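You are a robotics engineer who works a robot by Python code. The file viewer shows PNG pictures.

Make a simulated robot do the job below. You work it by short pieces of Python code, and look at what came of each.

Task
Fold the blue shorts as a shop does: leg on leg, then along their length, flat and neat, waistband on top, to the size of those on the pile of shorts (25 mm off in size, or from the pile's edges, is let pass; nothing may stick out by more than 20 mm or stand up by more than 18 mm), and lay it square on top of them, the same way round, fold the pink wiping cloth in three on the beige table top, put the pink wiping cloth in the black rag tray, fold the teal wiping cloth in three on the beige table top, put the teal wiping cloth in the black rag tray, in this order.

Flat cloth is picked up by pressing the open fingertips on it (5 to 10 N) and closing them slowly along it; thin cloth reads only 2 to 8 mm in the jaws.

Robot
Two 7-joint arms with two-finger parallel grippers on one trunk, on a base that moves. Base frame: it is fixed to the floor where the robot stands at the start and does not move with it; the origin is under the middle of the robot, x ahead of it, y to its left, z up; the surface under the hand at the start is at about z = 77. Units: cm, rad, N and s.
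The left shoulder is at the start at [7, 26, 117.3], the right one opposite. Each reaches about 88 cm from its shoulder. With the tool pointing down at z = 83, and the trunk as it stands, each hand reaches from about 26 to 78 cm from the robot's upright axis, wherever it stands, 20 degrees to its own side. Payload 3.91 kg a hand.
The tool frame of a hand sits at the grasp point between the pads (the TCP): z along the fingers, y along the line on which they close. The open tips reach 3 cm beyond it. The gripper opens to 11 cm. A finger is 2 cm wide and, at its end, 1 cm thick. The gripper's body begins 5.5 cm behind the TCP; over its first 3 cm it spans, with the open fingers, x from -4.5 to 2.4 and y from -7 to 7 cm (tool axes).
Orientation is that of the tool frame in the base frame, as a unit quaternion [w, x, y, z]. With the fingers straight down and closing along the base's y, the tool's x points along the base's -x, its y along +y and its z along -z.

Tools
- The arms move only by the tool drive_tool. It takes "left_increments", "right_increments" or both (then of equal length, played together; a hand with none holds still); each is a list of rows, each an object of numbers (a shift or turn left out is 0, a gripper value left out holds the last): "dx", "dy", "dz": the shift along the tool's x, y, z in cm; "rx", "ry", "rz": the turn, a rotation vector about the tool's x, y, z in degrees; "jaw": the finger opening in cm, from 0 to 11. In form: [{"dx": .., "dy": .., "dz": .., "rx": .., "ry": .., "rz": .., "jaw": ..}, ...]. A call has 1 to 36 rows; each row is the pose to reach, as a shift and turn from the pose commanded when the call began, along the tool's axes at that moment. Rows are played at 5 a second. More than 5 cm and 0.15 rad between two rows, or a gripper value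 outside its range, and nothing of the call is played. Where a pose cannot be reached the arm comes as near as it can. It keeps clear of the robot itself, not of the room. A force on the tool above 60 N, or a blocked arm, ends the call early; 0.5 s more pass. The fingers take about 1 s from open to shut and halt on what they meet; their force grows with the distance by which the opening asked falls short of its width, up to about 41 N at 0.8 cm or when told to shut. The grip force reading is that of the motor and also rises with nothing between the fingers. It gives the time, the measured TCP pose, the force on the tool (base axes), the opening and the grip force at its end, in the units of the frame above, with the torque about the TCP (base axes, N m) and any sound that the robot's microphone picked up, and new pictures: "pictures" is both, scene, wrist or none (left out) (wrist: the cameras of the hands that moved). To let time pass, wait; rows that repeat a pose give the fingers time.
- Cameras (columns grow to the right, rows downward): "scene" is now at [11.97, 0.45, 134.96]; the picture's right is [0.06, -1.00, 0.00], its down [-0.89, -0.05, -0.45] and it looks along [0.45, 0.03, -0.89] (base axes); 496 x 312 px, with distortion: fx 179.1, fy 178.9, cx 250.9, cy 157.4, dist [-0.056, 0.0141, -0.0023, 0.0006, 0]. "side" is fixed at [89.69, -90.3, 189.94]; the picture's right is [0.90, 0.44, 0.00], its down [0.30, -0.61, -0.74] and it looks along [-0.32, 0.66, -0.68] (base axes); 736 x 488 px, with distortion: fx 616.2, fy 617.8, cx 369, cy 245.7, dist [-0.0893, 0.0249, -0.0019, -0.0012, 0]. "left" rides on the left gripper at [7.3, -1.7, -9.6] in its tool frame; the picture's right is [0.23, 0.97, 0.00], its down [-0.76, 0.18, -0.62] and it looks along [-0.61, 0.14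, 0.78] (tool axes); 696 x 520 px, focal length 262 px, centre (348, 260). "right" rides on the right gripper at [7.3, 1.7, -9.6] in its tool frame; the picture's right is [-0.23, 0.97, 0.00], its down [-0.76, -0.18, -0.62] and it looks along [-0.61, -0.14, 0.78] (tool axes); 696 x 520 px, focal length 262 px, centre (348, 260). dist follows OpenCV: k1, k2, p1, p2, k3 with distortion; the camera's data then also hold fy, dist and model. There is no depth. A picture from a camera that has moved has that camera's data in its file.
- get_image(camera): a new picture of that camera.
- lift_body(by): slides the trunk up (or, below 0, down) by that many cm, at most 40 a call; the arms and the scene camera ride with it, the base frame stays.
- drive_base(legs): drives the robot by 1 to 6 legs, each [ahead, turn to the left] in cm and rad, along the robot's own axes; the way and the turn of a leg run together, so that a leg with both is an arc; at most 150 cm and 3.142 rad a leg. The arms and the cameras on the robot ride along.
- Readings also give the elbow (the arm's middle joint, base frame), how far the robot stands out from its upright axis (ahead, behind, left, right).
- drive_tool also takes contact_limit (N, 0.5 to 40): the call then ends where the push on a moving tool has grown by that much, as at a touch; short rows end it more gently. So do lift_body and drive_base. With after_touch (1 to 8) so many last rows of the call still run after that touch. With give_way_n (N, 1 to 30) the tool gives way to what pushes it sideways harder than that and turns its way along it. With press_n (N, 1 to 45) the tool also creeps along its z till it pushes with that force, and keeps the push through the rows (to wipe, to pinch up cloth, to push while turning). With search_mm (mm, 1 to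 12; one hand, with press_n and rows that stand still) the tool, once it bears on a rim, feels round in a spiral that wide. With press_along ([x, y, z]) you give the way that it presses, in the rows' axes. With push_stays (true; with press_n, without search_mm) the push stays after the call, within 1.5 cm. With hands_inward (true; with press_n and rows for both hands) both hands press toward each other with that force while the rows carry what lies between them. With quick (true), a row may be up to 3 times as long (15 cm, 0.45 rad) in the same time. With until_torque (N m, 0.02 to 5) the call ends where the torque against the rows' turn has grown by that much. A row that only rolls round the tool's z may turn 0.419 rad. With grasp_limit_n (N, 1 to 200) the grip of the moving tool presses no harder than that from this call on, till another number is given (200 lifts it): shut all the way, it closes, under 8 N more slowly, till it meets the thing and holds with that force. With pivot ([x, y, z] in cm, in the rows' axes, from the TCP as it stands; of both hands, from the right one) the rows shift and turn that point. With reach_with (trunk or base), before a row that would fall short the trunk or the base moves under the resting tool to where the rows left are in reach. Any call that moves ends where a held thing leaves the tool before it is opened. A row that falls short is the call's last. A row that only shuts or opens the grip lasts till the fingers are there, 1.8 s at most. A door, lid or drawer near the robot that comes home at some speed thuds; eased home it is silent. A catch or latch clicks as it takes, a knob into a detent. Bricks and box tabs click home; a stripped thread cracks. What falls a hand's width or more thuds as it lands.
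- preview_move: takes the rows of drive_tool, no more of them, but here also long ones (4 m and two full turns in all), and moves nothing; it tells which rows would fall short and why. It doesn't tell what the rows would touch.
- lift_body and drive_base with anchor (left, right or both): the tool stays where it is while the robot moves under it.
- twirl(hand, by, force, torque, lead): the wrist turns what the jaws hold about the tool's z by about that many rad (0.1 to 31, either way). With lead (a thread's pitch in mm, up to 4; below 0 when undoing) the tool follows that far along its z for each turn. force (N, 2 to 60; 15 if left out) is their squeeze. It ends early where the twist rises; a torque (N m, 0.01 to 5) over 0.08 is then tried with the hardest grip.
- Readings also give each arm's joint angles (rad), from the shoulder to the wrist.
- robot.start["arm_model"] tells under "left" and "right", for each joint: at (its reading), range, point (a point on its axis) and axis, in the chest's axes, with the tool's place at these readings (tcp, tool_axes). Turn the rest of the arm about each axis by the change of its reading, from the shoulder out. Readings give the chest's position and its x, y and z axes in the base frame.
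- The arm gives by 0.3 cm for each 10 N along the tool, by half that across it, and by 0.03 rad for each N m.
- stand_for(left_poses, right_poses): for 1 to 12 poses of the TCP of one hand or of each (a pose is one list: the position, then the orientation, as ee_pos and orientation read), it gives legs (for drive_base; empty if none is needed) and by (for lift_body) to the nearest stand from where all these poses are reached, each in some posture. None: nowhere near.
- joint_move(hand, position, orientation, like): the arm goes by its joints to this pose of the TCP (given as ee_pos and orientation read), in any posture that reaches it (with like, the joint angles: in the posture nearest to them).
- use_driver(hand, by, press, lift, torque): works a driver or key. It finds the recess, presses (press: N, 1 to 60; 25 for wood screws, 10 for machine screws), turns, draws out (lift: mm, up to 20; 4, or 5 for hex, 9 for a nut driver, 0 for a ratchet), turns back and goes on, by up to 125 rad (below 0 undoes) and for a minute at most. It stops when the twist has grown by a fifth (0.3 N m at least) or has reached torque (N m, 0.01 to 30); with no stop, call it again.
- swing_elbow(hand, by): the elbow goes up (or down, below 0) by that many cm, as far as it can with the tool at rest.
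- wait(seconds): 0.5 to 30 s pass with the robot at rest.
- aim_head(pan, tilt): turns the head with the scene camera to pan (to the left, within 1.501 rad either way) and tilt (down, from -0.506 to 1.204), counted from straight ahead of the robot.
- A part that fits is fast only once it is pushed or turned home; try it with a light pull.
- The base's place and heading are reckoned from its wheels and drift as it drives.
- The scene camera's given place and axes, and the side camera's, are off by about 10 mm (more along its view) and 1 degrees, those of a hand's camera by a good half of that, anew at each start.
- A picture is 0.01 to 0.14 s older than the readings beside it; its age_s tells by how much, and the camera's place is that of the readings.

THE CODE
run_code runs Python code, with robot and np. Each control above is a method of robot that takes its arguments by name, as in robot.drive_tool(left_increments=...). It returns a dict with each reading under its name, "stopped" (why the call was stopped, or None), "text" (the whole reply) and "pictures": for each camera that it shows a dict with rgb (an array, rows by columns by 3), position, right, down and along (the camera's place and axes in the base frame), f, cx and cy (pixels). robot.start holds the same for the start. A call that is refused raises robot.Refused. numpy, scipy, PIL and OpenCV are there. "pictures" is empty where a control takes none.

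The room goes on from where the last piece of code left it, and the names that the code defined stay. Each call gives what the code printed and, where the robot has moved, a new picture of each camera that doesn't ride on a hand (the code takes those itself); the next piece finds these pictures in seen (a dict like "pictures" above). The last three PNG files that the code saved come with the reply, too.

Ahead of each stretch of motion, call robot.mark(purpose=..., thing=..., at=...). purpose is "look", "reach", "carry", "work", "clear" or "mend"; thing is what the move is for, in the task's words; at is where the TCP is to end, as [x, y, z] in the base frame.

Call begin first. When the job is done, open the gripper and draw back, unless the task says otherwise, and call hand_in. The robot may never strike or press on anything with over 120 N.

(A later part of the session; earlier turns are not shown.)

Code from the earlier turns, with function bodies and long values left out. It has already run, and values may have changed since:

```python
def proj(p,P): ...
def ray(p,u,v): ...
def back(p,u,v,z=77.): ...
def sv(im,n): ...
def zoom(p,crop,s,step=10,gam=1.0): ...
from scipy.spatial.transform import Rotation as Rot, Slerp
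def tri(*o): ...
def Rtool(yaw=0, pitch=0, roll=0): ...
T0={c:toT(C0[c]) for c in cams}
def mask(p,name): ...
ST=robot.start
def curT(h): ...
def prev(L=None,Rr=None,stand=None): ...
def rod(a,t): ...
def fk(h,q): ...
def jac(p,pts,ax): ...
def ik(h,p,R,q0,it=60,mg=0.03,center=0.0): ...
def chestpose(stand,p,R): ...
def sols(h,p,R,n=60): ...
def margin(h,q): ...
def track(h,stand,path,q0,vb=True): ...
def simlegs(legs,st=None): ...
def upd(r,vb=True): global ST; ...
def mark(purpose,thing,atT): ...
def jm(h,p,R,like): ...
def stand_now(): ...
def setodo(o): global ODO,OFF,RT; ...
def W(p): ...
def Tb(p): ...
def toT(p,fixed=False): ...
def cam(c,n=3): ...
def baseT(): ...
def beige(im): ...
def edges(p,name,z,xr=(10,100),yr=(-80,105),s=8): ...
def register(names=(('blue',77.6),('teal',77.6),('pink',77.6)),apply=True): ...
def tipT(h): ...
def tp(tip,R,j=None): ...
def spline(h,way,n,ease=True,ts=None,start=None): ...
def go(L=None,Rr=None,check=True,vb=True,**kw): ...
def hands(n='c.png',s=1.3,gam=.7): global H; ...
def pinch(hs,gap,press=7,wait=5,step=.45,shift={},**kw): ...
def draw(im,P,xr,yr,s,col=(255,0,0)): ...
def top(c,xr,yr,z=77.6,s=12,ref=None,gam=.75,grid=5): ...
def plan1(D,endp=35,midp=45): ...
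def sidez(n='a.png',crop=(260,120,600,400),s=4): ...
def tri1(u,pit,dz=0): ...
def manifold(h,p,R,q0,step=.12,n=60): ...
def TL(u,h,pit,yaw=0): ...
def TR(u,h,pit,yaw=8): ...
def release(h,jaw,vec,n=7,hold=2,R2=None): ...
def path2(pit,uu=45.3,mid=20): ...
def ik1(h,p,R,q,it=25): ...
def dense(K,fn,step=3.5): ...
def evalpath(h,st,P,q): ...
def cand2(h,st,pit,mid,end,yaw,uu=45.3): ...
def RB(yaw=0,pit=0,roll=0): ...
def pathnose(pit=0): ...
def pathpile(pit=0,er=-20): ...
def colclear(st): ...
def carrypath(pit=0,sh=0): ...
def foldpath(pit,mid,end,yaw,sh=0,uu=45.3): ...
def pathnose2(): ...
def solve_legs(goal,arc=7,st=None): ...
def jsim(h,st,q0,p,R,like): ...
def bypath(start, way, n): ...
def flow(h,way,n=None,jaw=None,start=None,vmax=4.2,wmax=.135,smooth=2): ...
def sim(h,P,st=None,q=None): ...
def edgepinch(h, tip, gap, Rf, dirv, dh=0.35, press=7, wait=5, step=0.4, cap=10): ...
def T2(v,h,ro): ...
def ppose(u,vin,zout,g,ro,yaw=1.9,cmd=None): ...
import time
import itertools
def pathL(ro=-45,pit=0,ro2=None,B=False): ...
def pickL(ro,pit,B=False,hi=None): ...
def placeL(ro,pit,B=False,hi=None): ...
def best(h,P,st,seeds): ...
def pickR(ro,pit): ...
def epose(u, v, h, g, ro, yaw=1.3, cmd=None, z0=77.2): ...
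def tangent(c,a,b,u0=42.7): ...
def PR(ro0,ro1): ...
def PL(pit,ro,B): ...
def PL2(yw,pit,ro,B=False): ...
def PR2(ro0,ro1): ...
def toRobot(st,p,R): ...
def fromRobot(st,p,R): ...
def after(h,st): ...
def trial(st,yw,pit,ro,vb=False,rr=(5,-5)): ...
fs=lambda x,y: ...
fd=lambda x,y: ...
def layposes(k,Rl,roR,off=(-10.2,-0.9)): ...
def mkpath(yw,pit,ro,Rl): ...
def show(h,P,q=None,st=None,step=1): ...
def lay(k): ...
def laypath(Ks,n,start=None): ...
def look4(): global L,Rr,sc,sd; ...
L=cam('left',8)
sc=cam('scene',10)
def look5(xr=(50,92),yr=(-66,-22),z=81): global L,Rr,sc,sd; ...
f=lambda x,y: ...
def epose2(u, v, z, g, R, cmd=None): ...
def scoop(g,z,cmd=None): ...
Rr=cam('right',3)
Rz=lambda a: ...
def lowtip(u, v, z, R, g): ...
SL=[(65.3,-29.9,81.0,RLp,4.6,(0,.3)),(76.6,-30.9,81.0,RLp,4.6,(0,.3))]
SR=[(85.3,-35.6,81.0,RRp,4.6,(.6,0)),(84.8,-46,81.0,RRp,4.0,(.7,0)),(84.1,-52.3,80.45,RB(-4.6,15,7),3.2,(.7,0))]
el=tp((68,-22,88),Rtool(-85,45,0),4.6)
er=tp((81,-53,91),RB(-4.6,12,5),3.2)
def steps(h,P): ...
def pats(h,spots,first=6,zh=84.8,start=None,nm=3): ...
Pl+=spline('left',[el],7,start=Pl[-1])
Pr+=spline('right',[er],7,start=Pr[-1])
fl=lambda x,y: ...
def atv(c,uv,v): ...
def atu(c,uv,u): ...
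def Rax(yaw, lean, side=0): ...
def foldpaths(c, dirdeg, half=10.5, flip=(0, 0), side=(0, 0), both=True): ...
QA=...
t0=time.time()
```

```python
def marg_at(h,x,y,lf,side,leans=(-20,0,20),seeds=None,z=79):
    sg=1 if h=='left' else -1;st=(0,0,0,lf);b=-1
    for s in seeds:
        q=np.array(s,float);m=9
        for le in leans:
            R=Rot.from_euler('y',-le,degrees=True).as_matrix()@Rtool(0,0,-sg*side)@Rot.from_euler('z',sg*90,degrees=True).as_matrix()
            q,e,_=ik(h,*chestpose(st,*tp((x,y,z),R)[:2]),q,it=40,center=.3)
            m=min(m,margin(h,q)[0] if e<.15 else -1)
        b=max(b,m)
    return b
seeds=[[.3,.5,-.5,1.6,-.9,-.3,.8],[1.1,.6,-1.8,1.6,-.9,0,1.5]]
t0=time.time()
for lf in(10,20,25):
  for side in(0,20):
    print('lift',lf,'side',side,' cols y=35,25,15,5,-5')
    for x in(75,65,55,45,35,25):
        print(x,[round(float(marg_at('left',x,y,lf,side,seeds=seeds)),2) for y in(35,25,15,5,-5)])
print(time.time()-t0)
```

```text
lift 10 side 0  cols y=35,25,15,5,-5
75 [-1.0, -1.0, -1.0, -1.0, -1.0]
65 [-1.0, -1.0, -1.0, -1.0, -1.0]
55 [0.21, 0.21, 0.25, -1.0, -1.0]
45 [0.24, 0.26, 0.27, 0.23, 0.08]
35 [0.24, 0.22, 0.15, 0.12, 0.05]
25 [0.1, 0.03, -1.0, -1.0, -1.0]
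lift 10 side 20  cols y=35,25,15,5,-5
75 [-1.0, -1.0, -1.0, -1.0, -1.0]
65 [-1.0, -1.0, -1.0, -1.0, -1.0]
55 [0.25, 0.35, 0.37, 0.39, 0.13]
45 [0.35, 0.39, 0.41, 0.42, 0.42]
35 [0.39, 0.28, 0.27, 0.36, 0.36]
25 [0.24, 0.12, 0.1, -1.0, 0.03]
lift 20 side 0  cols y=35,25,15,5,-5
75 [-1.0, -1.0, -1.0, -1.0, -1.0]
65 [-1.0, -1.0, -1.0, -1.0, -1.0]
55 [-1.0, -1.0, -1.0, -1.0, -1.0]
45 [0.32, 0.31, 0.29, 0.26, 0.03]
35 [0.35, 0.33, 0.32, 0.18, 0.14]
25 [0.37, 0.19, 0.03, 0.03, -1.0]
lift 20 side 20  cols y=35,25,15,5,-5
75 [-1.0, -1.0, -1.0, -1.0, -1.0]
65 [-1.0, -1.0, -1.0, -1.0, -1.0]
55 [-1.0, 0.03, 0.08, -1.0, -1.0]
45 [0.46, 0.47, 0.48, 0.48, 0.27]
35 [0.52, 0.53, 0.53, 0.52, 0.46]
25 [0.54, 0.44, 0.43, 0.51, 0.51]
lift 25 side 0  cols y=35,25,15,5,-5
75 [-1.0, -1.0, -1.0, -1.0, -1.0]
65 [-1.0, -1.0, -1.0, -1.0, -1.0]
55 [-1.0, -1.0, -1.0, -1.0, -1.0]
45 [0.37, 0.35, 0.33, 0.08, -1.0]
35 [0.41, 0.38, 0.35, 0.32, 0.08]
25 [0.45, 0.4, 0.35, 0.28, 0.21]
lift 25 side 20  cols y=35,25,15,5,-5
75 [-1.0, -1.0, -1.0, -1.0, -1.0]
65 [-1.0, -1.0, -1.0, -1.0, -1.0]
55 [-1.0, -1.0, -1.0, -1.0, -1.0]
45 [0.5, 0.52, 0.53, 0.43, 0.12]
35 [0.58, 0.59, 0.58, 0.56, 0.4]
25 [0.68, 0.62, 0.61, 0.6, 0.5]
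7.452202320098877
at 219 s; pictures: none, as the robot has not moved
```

```python
def bestc(h,P,st,seeds):
    b=None
    for s in seeds:
        q,e,_=ik(h,*chestpose(st,*P[0][:2]),np.array(s,float),it=60,center=.3)
        if e>.15: continue
        r_=evalpath(h,st,P,q)
        if r_ is not None and r_[1]<.6 and (b is None or r_[0]>b[0]): b=(round(float(r_[0]),2),q,r_[3][-1])
    return b
SE={'left':[[.3,.5,-.5,1.6,-.9,-.3,.8],[1.1,.6,-1.8,1.6,-.9,0,1.5],[1.1,.6,-1.8,1.6,-.9,0,0]],'right':[[.3,.5,-.5,1.6,-.9,.3,-.8],[1.1,.6,-1.8,1.6,-.9,0,-1.5],[1.1,.6,-1.8,1.6,-.9,0,0]]}
t0=time.time();res=[]
for st in itertools.product((-5,3,10),(-5,5,15,25),(-30,-45,-60),(10,17)):
    if colclear(st)>16.5: continue
    m={}
    for h,v,ros in(('left',-14.4,(-25,-10)),('right',-38.4,(0,10))):
        bs=[]
        for ro in ros:
          for pit in((0,15) if h=='left' else (10,25)):
            P=dense([(43,v,88),(43,v,79),(32.5,v,79),(32.5,v,88)],lambda k:tp(k,RB(0,pit,ro)),step=10)
            b=bestc(h,P,st,SE[h][2:])
            if b: bs.append((b[0],ro,pit))
        m[h]=max(bs,default=(-1,0,0))
    res.append((min(m['left'][0],m['right'][0]),st,list(m.values())))
res.sort(key=lambda x:-x[0])
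for x in res[:24]:print('  ',x)
print(time.time()-t0)
```

```text
(0.47, (-5, 15, -30, 17), [(0.47, -25, 0), (0.68, 10, 25)])
   (0.45, (-5, 5, -30, 17), [(0.45, -25, 0), (0.71, 10, 25)])
   (0.35, (-5, 15, -30, 10), [(0.35, -25, 0), (0.68, 10, 25)])
   (0.35, (3, 15, -30, 17), [(0.35, -25, 0), (0.72, 10, 25)])
   (0.33, (-5, -5, -30, 17), [(0.33, -25, 0), (0.64, 10, 25)])
   (0.32, (-5, 5, -30, 10), [(0.32, -25, 0), (0.64, 10, 25)])
   (0.29, (-5, 15, -45, 10), [(0.29, -25, 0), (0.35, 0, 25)])
   (0.29, (10, 25, -45, 17), [(0.29, -25, 0), (0.61, 0, 25)])
   (0.28, (-5, 5, -45, 17), [(0.36, -25, 0), (0.28, 0, 25)])
   (0.26, (-5, 25, -30, 10), [(0.26, -25, 0), (0.65, 0, 25)])
   (0.26, (3, 5, -30, 17), [(0.26, -25, 0), (0.55, 10, 25)])
   (0.25, (3, 15, -45, 17), [(0.25, -25, 0), (0.58, 0, 25)])
   (0.25, (3, 25, -45, 10), [(0.25, -25, 0), (0.59, 0, 25)])
   (0.23, (3, 15, -30, 10), [(0.23, -25, 0), (0.65, 10, 25)])
   (0.21, (10, 15, -30, 17), [(0.21, -25, 0), (0.63, 10, 25)])
   (0.2, (-5, -5, -30, 10), [(0.2, -10, 0), (0.5, 10, 25)])
   (0.19, (-5, 5, -45, 10), [(0.19, -25, 0), (0.4, 10, 25)])
   (0.18, (-5, -5, -45, 17), [(0.18, -10, 0), (0.27, 10, 25)])
   (0.18, (3, 25, -30, 10), [(0.18, -25, 0), (0.68, 10, 25)])
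   (0.17, (3, 5, -30, 10), [(0.17, -10, 0), (0.44, 10, 10)])
   (0.17, (3, 15, -45, 10), [(0.17, -10, 0), (0.66, 10, 25)])
   (0.17, (3, 25, -30, 17), [(0.17, -25, 0), (0.67, 0, 25)])
   (0.17, (10, 25, -45, 10), [(0.17, -25, 0), (0.65, 0, 25)])
   (0.16, (10, 25, -60, 10), [(0.16, -10, 0), (0.25, 0, 25)])
5.352678298950195
at 219 s; pictures: none, as the robot has not moved
```

```python
Rb=RB(-94.6,-15,0);print(Rb[:,2])
P=spline('right',[lowtip(72.3,-52.6,85.0,Rb,5)],14,ease=False)
P+=[lowtip(72.3,-52.5,z,Rb,5) for z in(83,81.5,80.75)]+[lowtip(72.25,-53.0,80.55,Rb,5),lowtip(72.2,-53.5,80.45,Rb,5),lowtip(72.2,-54.0,80.4,Rb,5),lowtip(72.2,-54.0,80.4,Rb,5),lowtip(72.2,-54.0,82,Rb,5)]
er=tp((68,-58,89),RB(-94.6,-22,0),4)
P+=spline('right',[er],6,start=P[-1])
print(steps('right',P));show('right',P,step=4)
mark('work','blue shorts',P[20][0])
r=go(Rr=P)
look5();sv(top(Rr,(52,92),(-62,-26),81.8,24,gam=.6),'c.png')
sv(zoom(L,(215,100,520,270),5,20,.45)[::-1,::-1].copy(),'a.png')
```

```text
[ 0.02  0.26 -0.97]
(np.float64(2.0), 0.114)
0 [ 80.2 -53.   90.5] [ 1.62  0.6  -1.91  1.59 -1.1  -0.11 -0.26] 0.0 0.36 5
4 [ 77.7 -52.9  88.9] [ 1.55  0.62 -1.84  1.6  -1.15 -0.08  0.17] 0.0 0.32 5
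8 [ 75.2 -52.8  87.2] [ 1.47  0.67 -1.77  1.63 -1.15 -0.06  0.58] 0.0 0.31 5
12 [ 72.9 -52.6  85.6] [ 1.38  0.74 -1.69  1.68 -1.12 -0.06  0.99] 0.0 0.35 5
16 [ 72.3 -52.5  81. ] [ 1.28  0.73 -1.7   1.61 -1.03 -0.09  1.03] 0.01 0.44 5
20 [ 72.2 -54.   80.6] [ 1.28  0.76 -1.7   1.61 -1.02 -0.09  1.  ] 0.0 0.45 5
24 [ 70.1 -56.   85.6] [ 1.33  0.9  -1.66  1.79 -1.05 -0.04  1.04] 0.0 0.42 5
t 225.3 stopped None base [ 17.4 -33.9   6.8] chest z 126.3
  left [ 67.86 -19.89  90.12] zdir [ 0.06 -0.7  -0.71] gap 4.62 gf 0.1 F [0.5, -0.5, 0.3] q [1.07, 0.569, -1.311, 1.607, -0.951, 0.091, 0.836]
  right [ 68.02 -59.17  91.82] zdir [ 0.02  0.37 -0.93] gap 4.03 gf 0.0 F [-0.1, 0.3, 0.2] q [1.37, 1.031, -1.639, 1.911, -1.051, 0.016, 1.042]
at 225 s; pictures: scene, side, b.png, c.png, a.png
```

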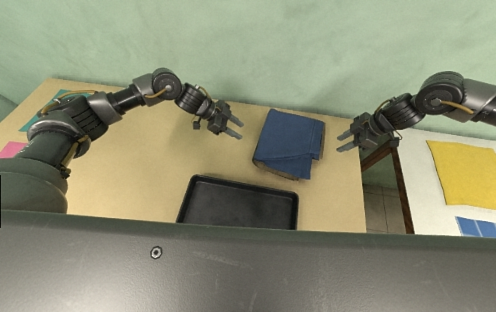

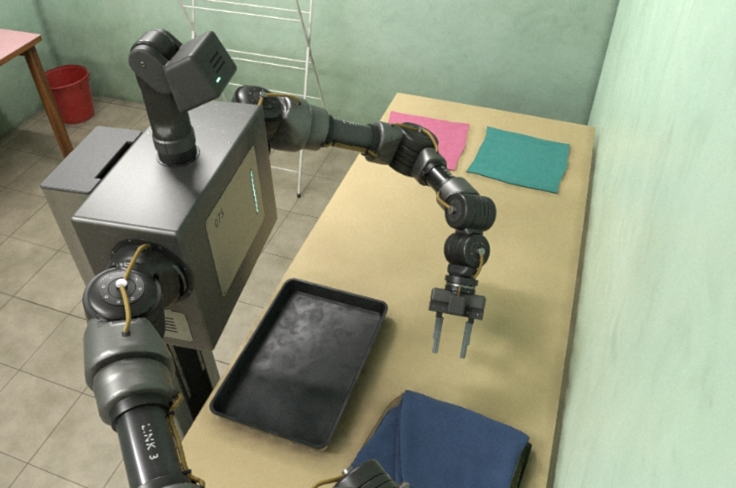

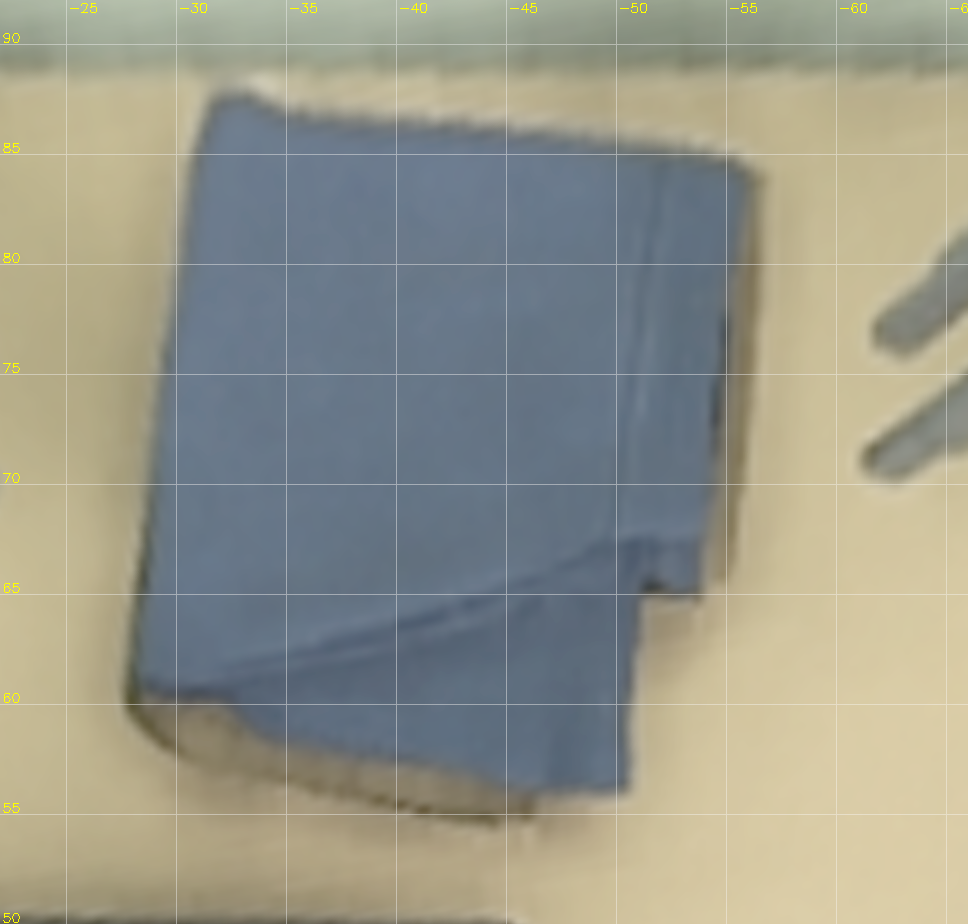

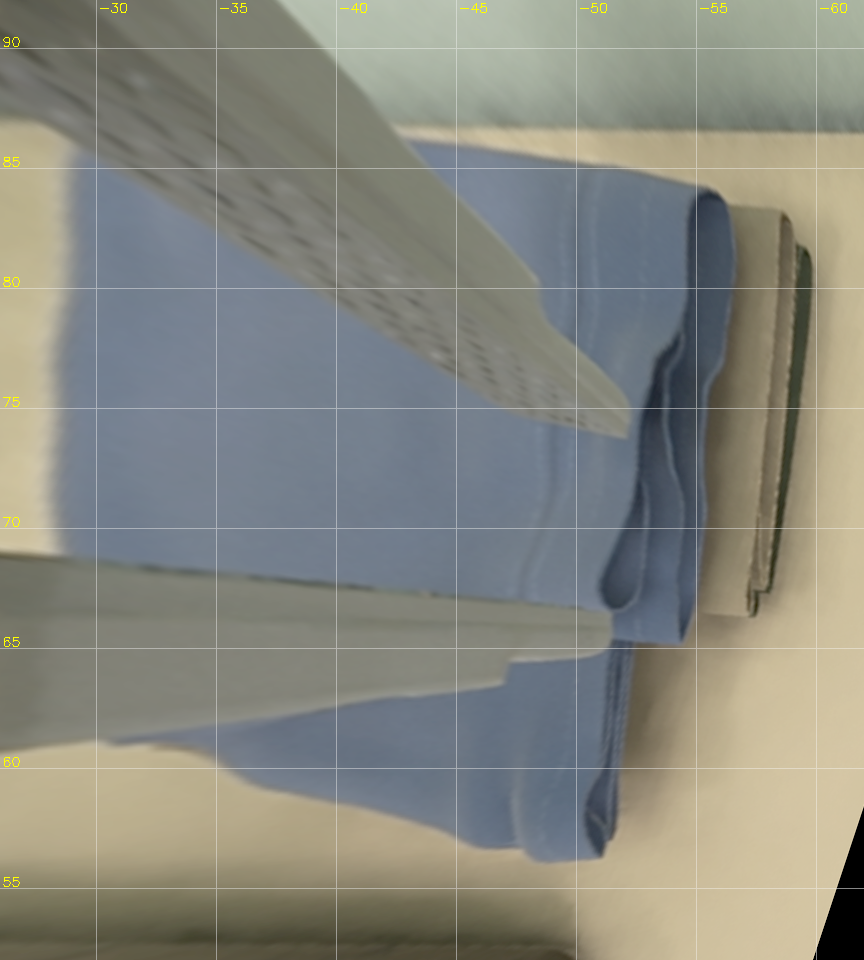

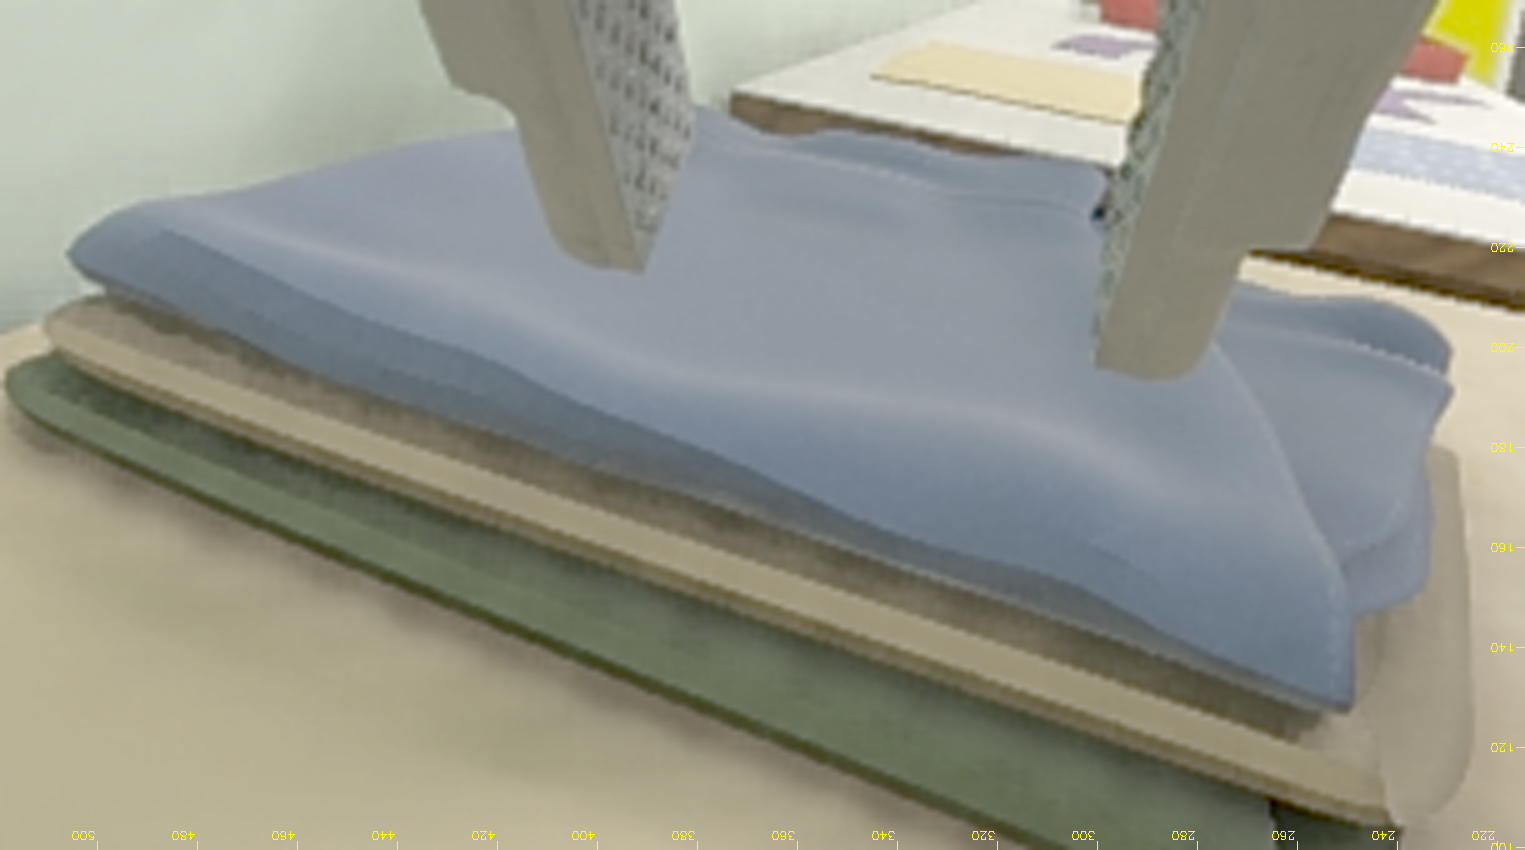

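```python
Rr=cam('right',8);print(Rr['position'])
sv(zoom(Rr,(150,80,560,300),3.8,20,.5),'a.png')
fl=lambda x,y:(520-x/5-.5,270-y/5-.5)
for n,xy,v in[('band mid',(830,130),-54.2),('band near',(1080,167),-53.5),('band far',(700,107),-55)]: print(n,atv(L,fl(*xy),v))
```

```text
[ 65.03 -68.81  98.2 ]
band mid [ 76.5 -54.2  82.6]
band near [ 67.3 -53.5  83.2]
band far [ 81.8 -55.   82.3]
at 225 s; pictures: a.png
```

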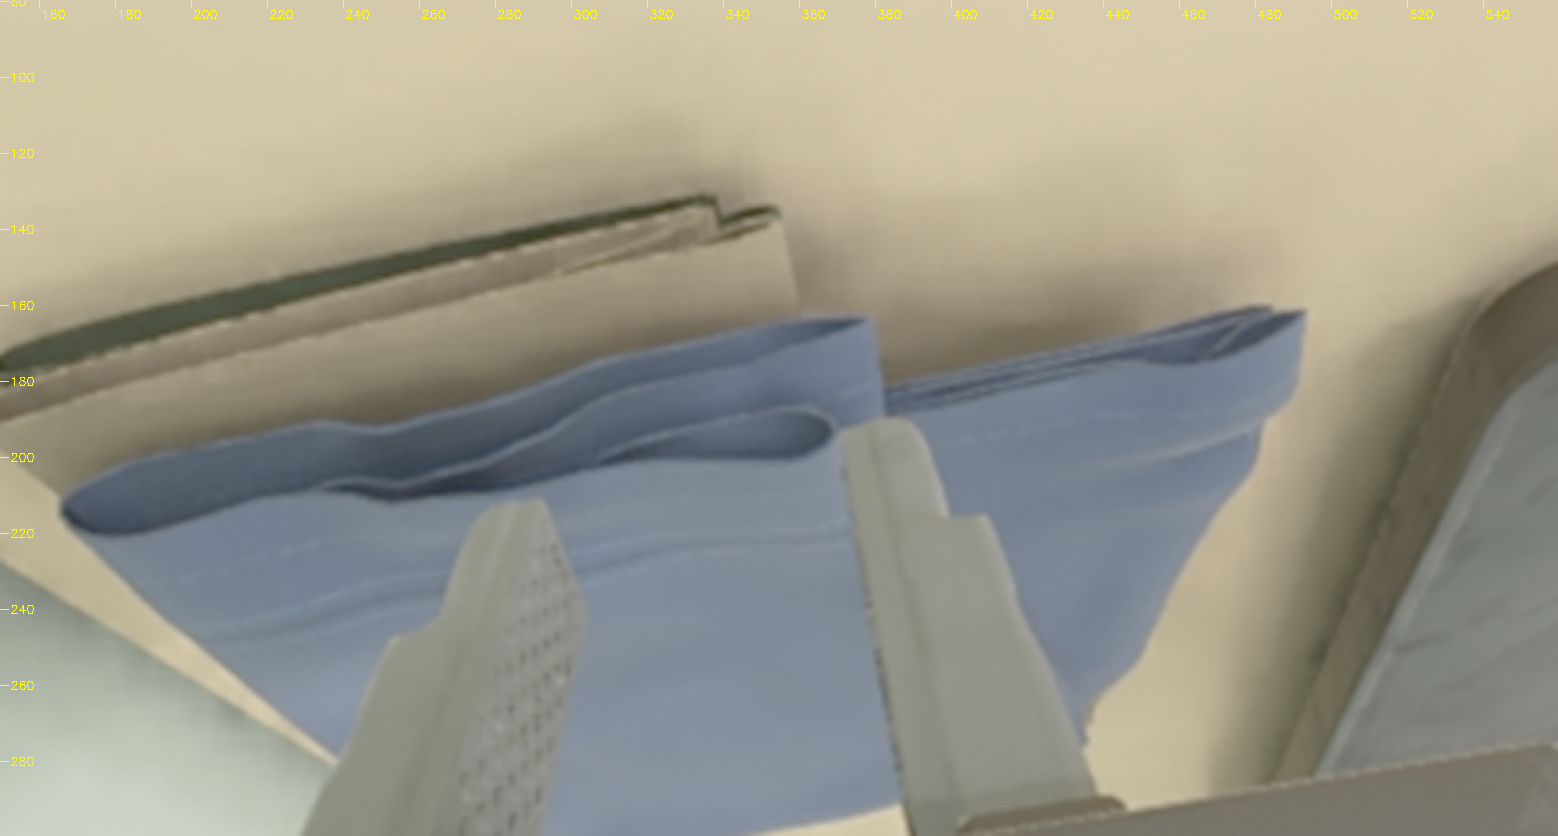

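```python
fr=lambda x,y:(150+x/3.8-.5,80+y/3.8-.5)
S=lambda u,v,z=81:tuple(proj(sc,np.array([u,v,z])))
def pf(X): a=np.radians(-4.6);d=np.array(X[:2])-[87.3,-30.7];return np.array([d[0]*np.cos(a)+d[1]*np.sin(a),-d[0]*np.sin(a)+d[1]*np.cos(a),X[2]]).round(1)
for n,o in dict(looptop=((Rr,fr(790,459)),(L,fl(1070,166))),mid=((Rr,fr(390,500)),(L,fl(830,130))),fartop=((Rr,fr(110,534)),(L,fl(700,107))),
  lowcorner=((Rr,fr(873,318)),(sc,S(64.9,-53.8))),farcorner=((Rr,fr(63,512)),(sc,S(84.7,-56.0))),hem=((Rr,fr(1305,312)),(sc,S(56,-50.6))),hem2=((Rr,fr(1305,312)),(L,fl(1448,372))),
  pileband=((Rr,fr(778,217)),(sc,S(65.5,-55.2))),nosenear=((L,fl(1350,712)),(sc,S(60.7,-28.2))),nosefar=((L,fl(68,255)),(sc,S(87.4,-31.5)))).items():
    X,e=tri(*o);print(n,X,pf(X),e)
print('pile',pf((85.8,-57.2,80)),pf((60.4,-28.3,79.6)),pf((55.6,-45.6,79.3)))
```

```text
looptop [ 67.59 -52.67  83.33] [-17.9 -23.5  83.3] [0.05, 0.05]
mid [ 76.45 -54.16  82.59] [ -8.9 -24.3  82.6] [0.01, 0.01]
fartop [ 82.32 -55.71  82.42] [ -3.  -25.3  82.4] [0.35, 0.35]
lowcorner [ 65.03 -53.76  81.02] [-20.3 -24.8  81. ] [0.13, 0.13]
farcorner [ 84.14 -55.76  81.6 ] [ -1.1 -25.2  81.6] [0.04, 0.04]
hem [ 55.94 -50.49  81.26] [-29.7 -22.2  81.3] [0.06, 0.06]
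hem2 [ 55.45 -49.28  80.17] [-30.3 -21.1  80.2] [0.04, 0.04]
pileband [ 66.45 -55.71  79.53] [-18.8 -26.6  79.5] [0.11, 0.11]
nosenear [ 60.94 -28.19  80.61] [-26.5   0.4  80.6] [0.05, 0.05]
nosefar [ 87.51 -31.48  80.97] [ 0.3 -0.8 81. ] [0.06, 0.06]
pile [  0.6 -26.5  80. ] [-27.    0.2  79.6] [-30.4 -17.4  79.3]
at 225 s; pictures: none, as the robot has not moved
```

```python
def sil(c,poly,v):
    # (u,z) line of the ray fan through a silhouette polyline, cut at the far edge near given v
    out=[]
    for u in(85.5,84,82.5):
        Q=np.array([atu(c,p,u) for p in poly]);o=np.argsort(Q[:,1]);out.append(round(float(np.interp(v,Q[o,1],Q[o,2],left=np.nan,right=np.nan)),1))
    return out
def bluesil(c,x0,x1,ytop,ybot,step=4,fromtop=True):
    m=mask(c,'blue');pts=[]
    for x in range(x0,x1,step):
        ys=np.nonzero(m[ytop:ybot,x])[0]
        if len(ys): pts.append((x,ytop+(ys.min()-.5 if fromtop else ys.max()+.5)))
    return pts
pl=[fl(*p) for p in[(130,205),(230,190),(300,171),(400,146),(515,130)]]
pr=[fr(*p) for p in[(62,514),(130,577),(200,640),(270,700),(335,758)]]
sc=cam('scene',10)
ps=[S(u,v) for u,v in[(87.6,-32.5),(86.7,-36),(86.4,-42),(85.7,-48),(85.1,-54)]]
for v in(-35,-39,-43,-47,-51): print(v,'left',sil(L,pl,v),'right',sil(Rr,pr,v),'scene',sil(sc,ps,v))
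# seam heights
for a,u in[((215,640),83),((330,612),79),((400,595),77),((620,555),72),((780,538),68)]:
    print([atv(Rr,fr(*a),v) for v in(-51.3+ (83-u)*.1,)])
```

```text
-35 left [82.4, 83.1, 83.8] right [nan, nan, nan] scene [82.6, 84.2, 85.9]
-39 left [82.4, 83.0, 83.5] right [nan, nan, nan] scene [82.1, 83.8, 85.5]
-43 left [82.2, 82.7, nan] right [nan, nan, nan] scene [81.8, 83.5, 85.2]
-47 left [81.8, nan, nan] right [81.8, 83.3, nan] scene [81.3, 83.0, 84.6]
-51 left [nan, nan, nan] right [81.2, 82.7, 84.1] scene [80.9, 82.6, 84.2]
[array([ 83.6, -51.3,  82.6])]
[array([ 80.5, -50.9,  82.4])]
[array([ 78.5, -50.7,  82.3])]
[array([ 72.6, -50.2,  82.6])]
[array([ 68.5, -49.8,  83.1])]
at 225 s; pictures: none, as the robot has not moved
```

```python
Rb=RB(-94.6,-12,0)
P=spline('right',[lowtip(70.6,-52.9,84.2,Rb,5.4)],5)
mark('work','blue shorts',lowtip(70.6,-53,80.3,Rb,5.4)[0])
r=go(Rr=P,vb=False)
P=[lowtip(70.6,-52.9,z,Rb,5.4) for z in(83,81.9,81.1,80.7,80.3,79.9,79.6)]
r=go(Rr=P,contact_limit=9);print('tip',tipT('right'))
er=tp((66,-57,90),RB(-94.6,-20,0),4)
p,R=curT('right')
mark('clear','blue shorts',er[0])
r=go(Rr=spline('right',[(p+[0,-.2,2.5],R,5.4),er],7))
L=cam('left',6);Rr=cam('right',6);sc=cam('scene',6)
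sv(zoom(Rr,(130,80,560,310),3.6,20,.5),'a.png');sv(zoom(L,(215,100,520,270),5,20,.45)[::-1,::-1].copy(),'b.png');sv(top(sc,(50,92),(-66,-22),81,22,gam=.6),'c.png')
```

```text
t 229.5 stopped stopped in row 7 (right hand): the force on the tool changed by as much as was asked; the commanded pose now lies on the row's line, as far along as the tool got base [ 17.4 -33.9   6.8] chest z 126.25
  left [ 67.79 -19.9   90.15] zdir [ 0.06 -0.7  -0.71] gap 4.62 gf 0.0 F [0.1, -0.3, 0.5] q [1.07, 0.569, -1.311, 1.609, -0.953, 0.091, 0.838]
  right [ 70.59 -53.41  83.91] zdir [ 0.02  0.21 -0.98] gap 5.42 gf 0.0 F [-0.2, -0.6, 3.9] q [1.295, 0.738, -1.724, 1.688, -1.056, -0.147, 1.096]
tip [ 70.64 -52.77  80.98]
t 231.4 stopped None base [ 17.4 -33.9   6.8] chest z 126.26
  left [ 67.85 -19.88  90.12] zdir [ 0.06 -0.7  -0.71] gap 4.62 gf 0.1 F [0.2, -0.2, 0.0] q [1.07, 0.569, -1.311, 1.609, -0.953, 0.091, 0.838]
  right [ 65.96 -58.02  92.61] zdir [ 0.03  0.34 -0.94] gap 3.95 gf 0.1 F [-0.1, 0.3, 0.3] q [1.374, 1.028, -1.618, 2.018, -1.1, -0.049, 1.147]
at 231 s; pictures: scene, side, a.png, b.png, c.png
```

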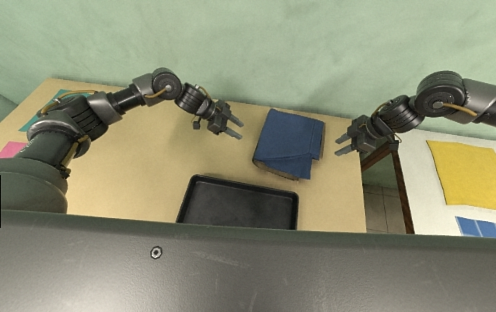

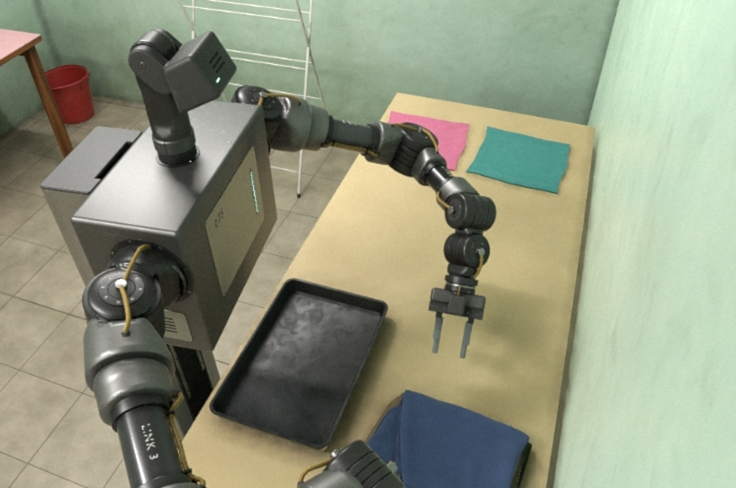

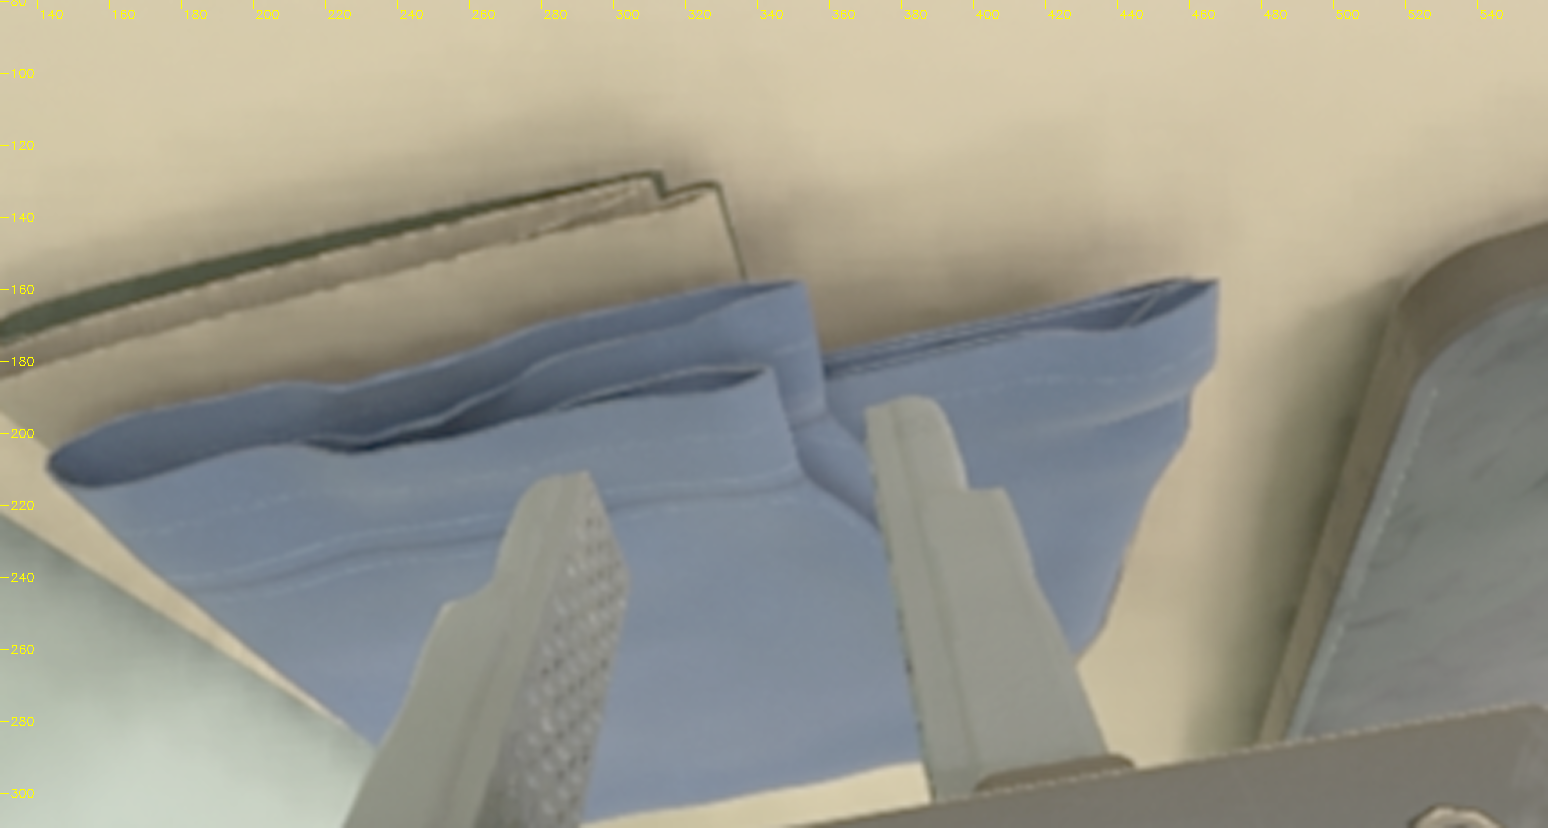

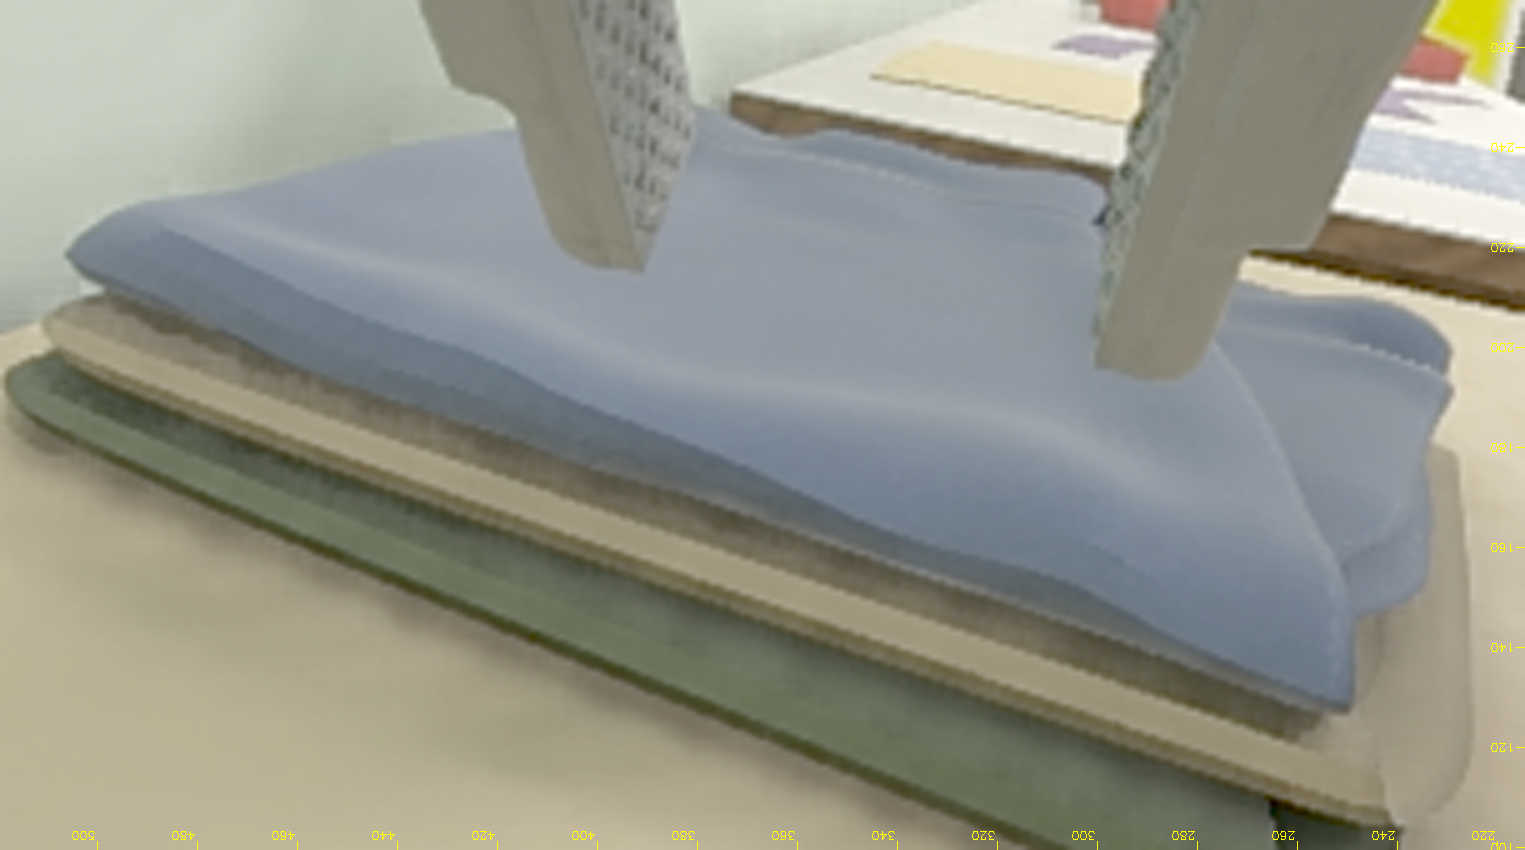

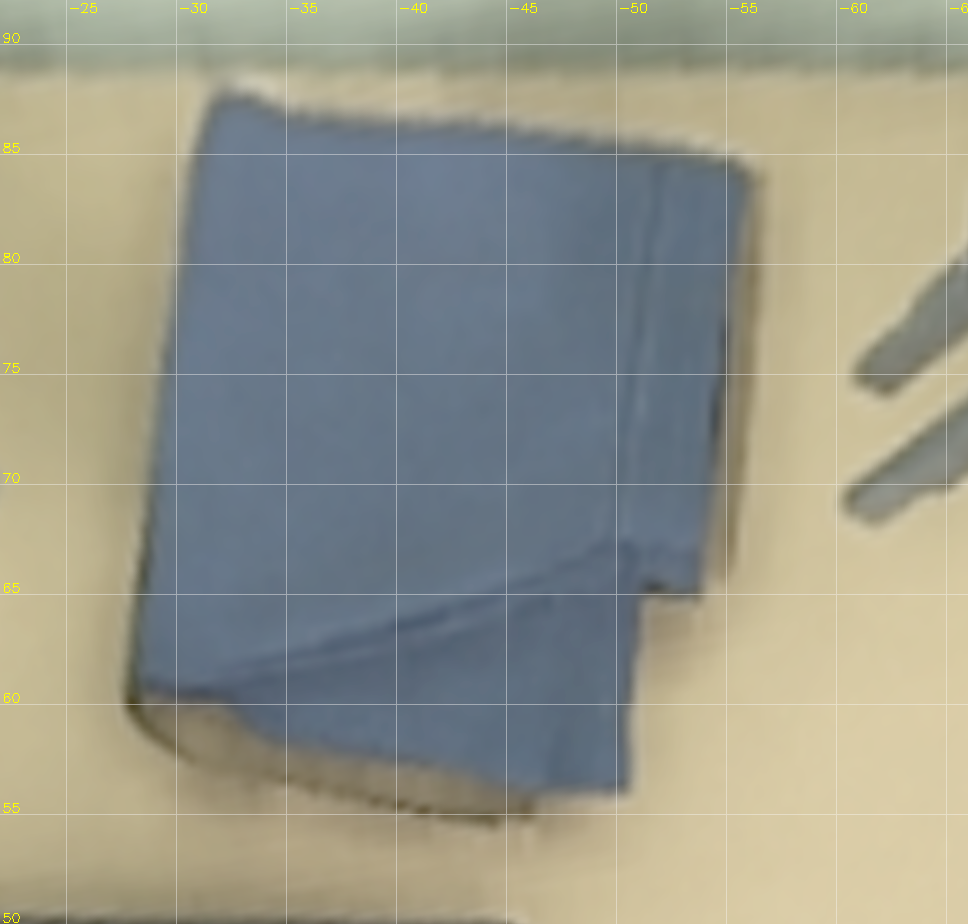

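```python
SH_L,SH_R,SH_S=L,Rr,sc
sd=cam('side');s0=T0['side']
print('rack feet',[back(s0,*uv,0).round(0) for uv in[(299,196),(334,144),(236,127)]])
sv(zoom(s0,(120,0,460,260),4,20,.7),'a.png')
def hp(h,p,lean,side=20,yaw=0,j=None):
    # fingers close along the cloth's fold direction (u); lean>0: fingers point away from the robot; side: fingers point inward
    sg=1 if h=='left' else -1
    R=Rz(yaw)@Rot.from_euler('y',-lean,degrees=True).as_matrix()@Rtool(-90*sg,side,0)
    return tp(p,R,j)
print(hp('right',(0,0,0),0)[1].round(2),curT('right')[1].round(2))
def clothpath(h,u0,vc,side,pre=()):
    sg=1 if h=='left' else -1
    K=list(pre)+[(u0+1.5,5,5),(u0+2,0,5),(u0+9,6,-5),(u0+15.5,1.5,-20),(u0+21,6,-10),(u0+26.5,0,-5),(u0+19,6,5),(u0+12.5,2,20),(u0+15,5,0),(u0+17,0,-18),(u0+14,15,-5)]
    return dense(K,lambda k:hp(h,(k[0],vc+sg*9.5,77.3+k[1]),k[2],side,2),step=6)
t0=time.time();res=[]
qs={h:np.array(ST[h+'_joint angles']) for h in('left','right')}
for st in itertools.product((-10,-4,2),(50,57,64),(0,10,20),(9,17)):
    m={}
    for h in qs:
        m[h]=max([(b[0],sd_) for sd_ in(12,22) for b in[bestc(h,clothpath(h,23.1,69,sd_),st,[qs[h]])] if b],default=(-1,0))
    res.append((min(m['left'][0],m['right'][0]),st,list(m.values())))
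res.sort(key=lambda x:-x[0])
for x in res[:22]:print('  ',x)
print(time.time()-t0)
```

```text
rack feet [array([-34., 116.,   0.]), array([-35., 164.,   0.]), array([-95., 163.,   0.])]
[[-0.   -1.    0.  ]
 [-0.94  0.    0.34]
 [-0.34  0.   -0.94]] [[-0.08 -1.    0.03]
 [-0.94  0.08  0.34]
 [-0.34 -0.   -0.94]]
   (0.21, (2, 57, 0, 17), [(0.21, 22), (0.21, 12)])
   (0.18, (-10, 64, 0, 9), [(0.18, 12), (0.26, 22)])
   (0.18, (-4, 57, 0, 17), [(0.2, 22), (0.18, 22)])
   (0.17, (-4, 64, 0, 17), [(0.17, 22), (0.21, 22)])
   (0.16, (2, 50, 10, 17), [(0.16, 22), (0.18, 22)])
   (0.15, (-4, 57, 10, 9), [(0.15, 22), (0.25, 12)])
   (0.14, (2, 50, 0, 17), [(0.26, 22), (0.14, 22)])
   (0.14, (2, 57, 10, 17), [(0.14, 22), (0.19, 12)])
   (0.14, (2, 64, 0, 17), [(0.14, 22), (0.24, 12)])
   (0.12, (-10, 57, 0, 9), [(0.12, 22), (0.22, 22)])
   (0.11, (-4, 50, 0, 9), [(0.11, 22), (0.27, 22)])
   (0.11, (-4, 57, 10, 17), [(0.11, 22), (0.25, 12)])
   (0.11, (-4, 64, 10, 17), [(0.11, 22), (0.25, 22)])
   (0.11, (2, 64, 10, 17), [(0.11, 22), (0.21, 12)])
   (0.1, (-4, 64, 10, 9), [(0.2, 22), (0.1, 12)])
   (0.1, (2, 50, 10, 9), [(0.1, 22), (0.21, 22)])
   (0.1, (2, 50, 20, 9), [(0.1, 22), (0.16, 22)])
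   (0.1, (2, 57, 20, 17), [(0.1, 22), (0.15, 12)])
   (0.09, (-4, 57, 0, 9), [(0.09, 22), (0.32, 22)])
   (0.09, (-4, 57, 20, 9), [(0.09, 12), (0.13, 12)])
   (0.08, (-4, 50, 10, 9), [(0.08, 22), (0.31, 22)])
   (0.08, (-4, 64, 0, 9), [(0.08, 22), (0.22, 12)])
5.132560968399048
at 231 s; pictures: a.png
```

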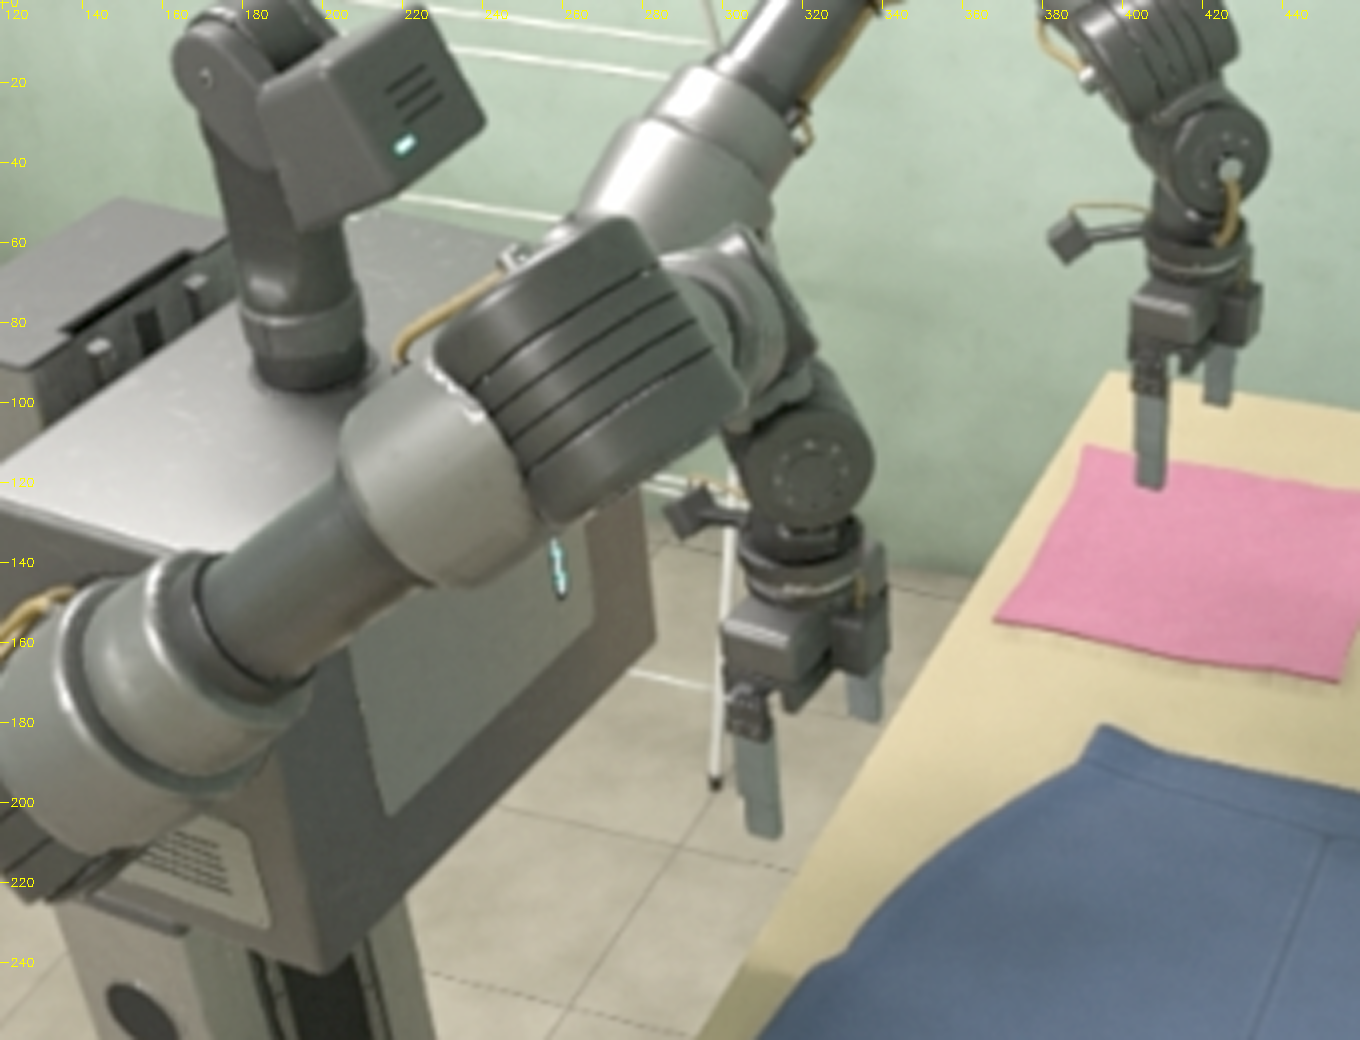

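```python
def ev2(st,paths,q0=None):
    out=[];qe={}
    for h in('left','right'):
        q=(q0 or qs)[h];s=fromRobot(st,*toRobot((0,0,0,st[3]),*[None]*0) ) if False else None
        p,R,_,_=fk(h,q);p0,R0=chestpose(st,np.zeros(3),np.eye(3));start=(R0.T@(p-p0),R0.T@R,3)
        P=paths(h);P=spline(h,[P[0]],8,start=start)+P
        r_=evalpath(h,st,P,q)
        out.append(-1 if r_ is None or r_[1]>.6 else float(r_[0]));qe[h]=None if r_ is None else r_[3][-1]
    return min(out),out,qe
def traypath(h,side,uf=47.5):
    sg=1 if h=='left' else -1
    K=[(uf-10,13,-5),(uf-10,9.5,-5),(uf-2,1.2,-15),(uf-1,7,-8)]
    return dense(K,lambda k:hp(h,(k[0],-26.4+sg*9.5,77.6+k[1]),k[2],side,0),step=6)
t0=time.time()
res=[(ev2(st,lambda h:clothpath(h,23.1,69,sd_)),st,sd_) for sd_ in(15,22) for st in itertools.product((-10,-6,-2),(54,60,66),(-4,3,10),(9,))]
res.sort(key=lambda x:-x[0][0])
for x in res[:8]:print('pink',x[0][:2],x[1:])
qp=res[0][0][2]
res=[(min(ev2(st,lambda h:traypath(h,22,uf),qp)[0] for uf in(47.5,37)),st) for st in itertools.product((-10,-4,2),(-20,-8,4,16),(-15,-30,-45),(9,))]
res.sort(key=lambda x:-x[0]);print(res[:14])
res=[(ev2(st,lambda h:clothpath(h,56,69.2,sd_)),st,sd_) for sd_ in(15,22) for st in itertools.product((12,18),(50,57),(0,10,18),(0,4,9)) if colclear(st)<16.5]
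res.sort(key=lambda x:-x[0][0])
for x in res[:8]:print('teal',x[0][:2],x[1:])
print(time.time()-t0)
```

```text
pink (0.12, [0.12, 0.19]) ((-10, 66, -4, 9), 22)
pink (0.12, [0.12, 0.19]) ((-6, 54, -4, 9), 22)
pink (0.11, [0.11, 0.23]) ((-6, 60, 3, 9), 22)
pink (0.1, [0.1, 0.24]) ((-6, 54, 3, 9), 22)
pink (0.1, [0.1, 0.17]) ((-6, 66, 3, 9), 22)
pink (0.09, [0.09, 0.24]) ((-6, 66, -4, 9), 22)
pink (0.09, [0.09, 0.2]) ((-2, 54, 3, 9), 22)
pink (0.09, [0.09, 0.09]) ((-2, 60, 10, 9), 22)
[(0.03, (2, -8, -15, 9)), (0.03, (2, 4, -15, 9)), (-1, (-10, -20, -15, 9)), (-1, (-10, -20, -30, 9)), (-1, (-10, -20, -45, 9)), (-1, (-10, -8, -15, 9)), (-1, (-10, -8, -30, 9)), (-1, (-10, -8, -45, 9)), (-1, (-10, 4, -15, 9)), (-1, (-10, 4, -30, 9)), (-1, (-10, 4, -45, 9)), (-1, (-10, 16, -15, 9)), (-1, (-10, 16, -30, 9)), (-1, (-10, 16, -45, 9))]
teal (-1, [-1, -1]) ((12, 50, 0, 0), 15)
teal (-1, [-1, -1]) ((12, 50, 0, 4), 15)
teal (-1, [-1, -1]) ((12, 50, 0, 9), 15)
teal (-1, [-1, -1]) ((12, 50, 10, 0), 15)
teal (-1, [-1, -1]) ((12, 50, 10, 4), 15)
teal (-1, [-1, -1]) ((12, 50, 10, 9), 15)
teal (-1, [-1, -1]) ((12, 50, 18, 0), 15)
teal (-1, [-1, -1]) ((12, 50, 18, 4), 15)
8.275610208511353
at 231 s; pictures: none, as the robot has not moved
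```

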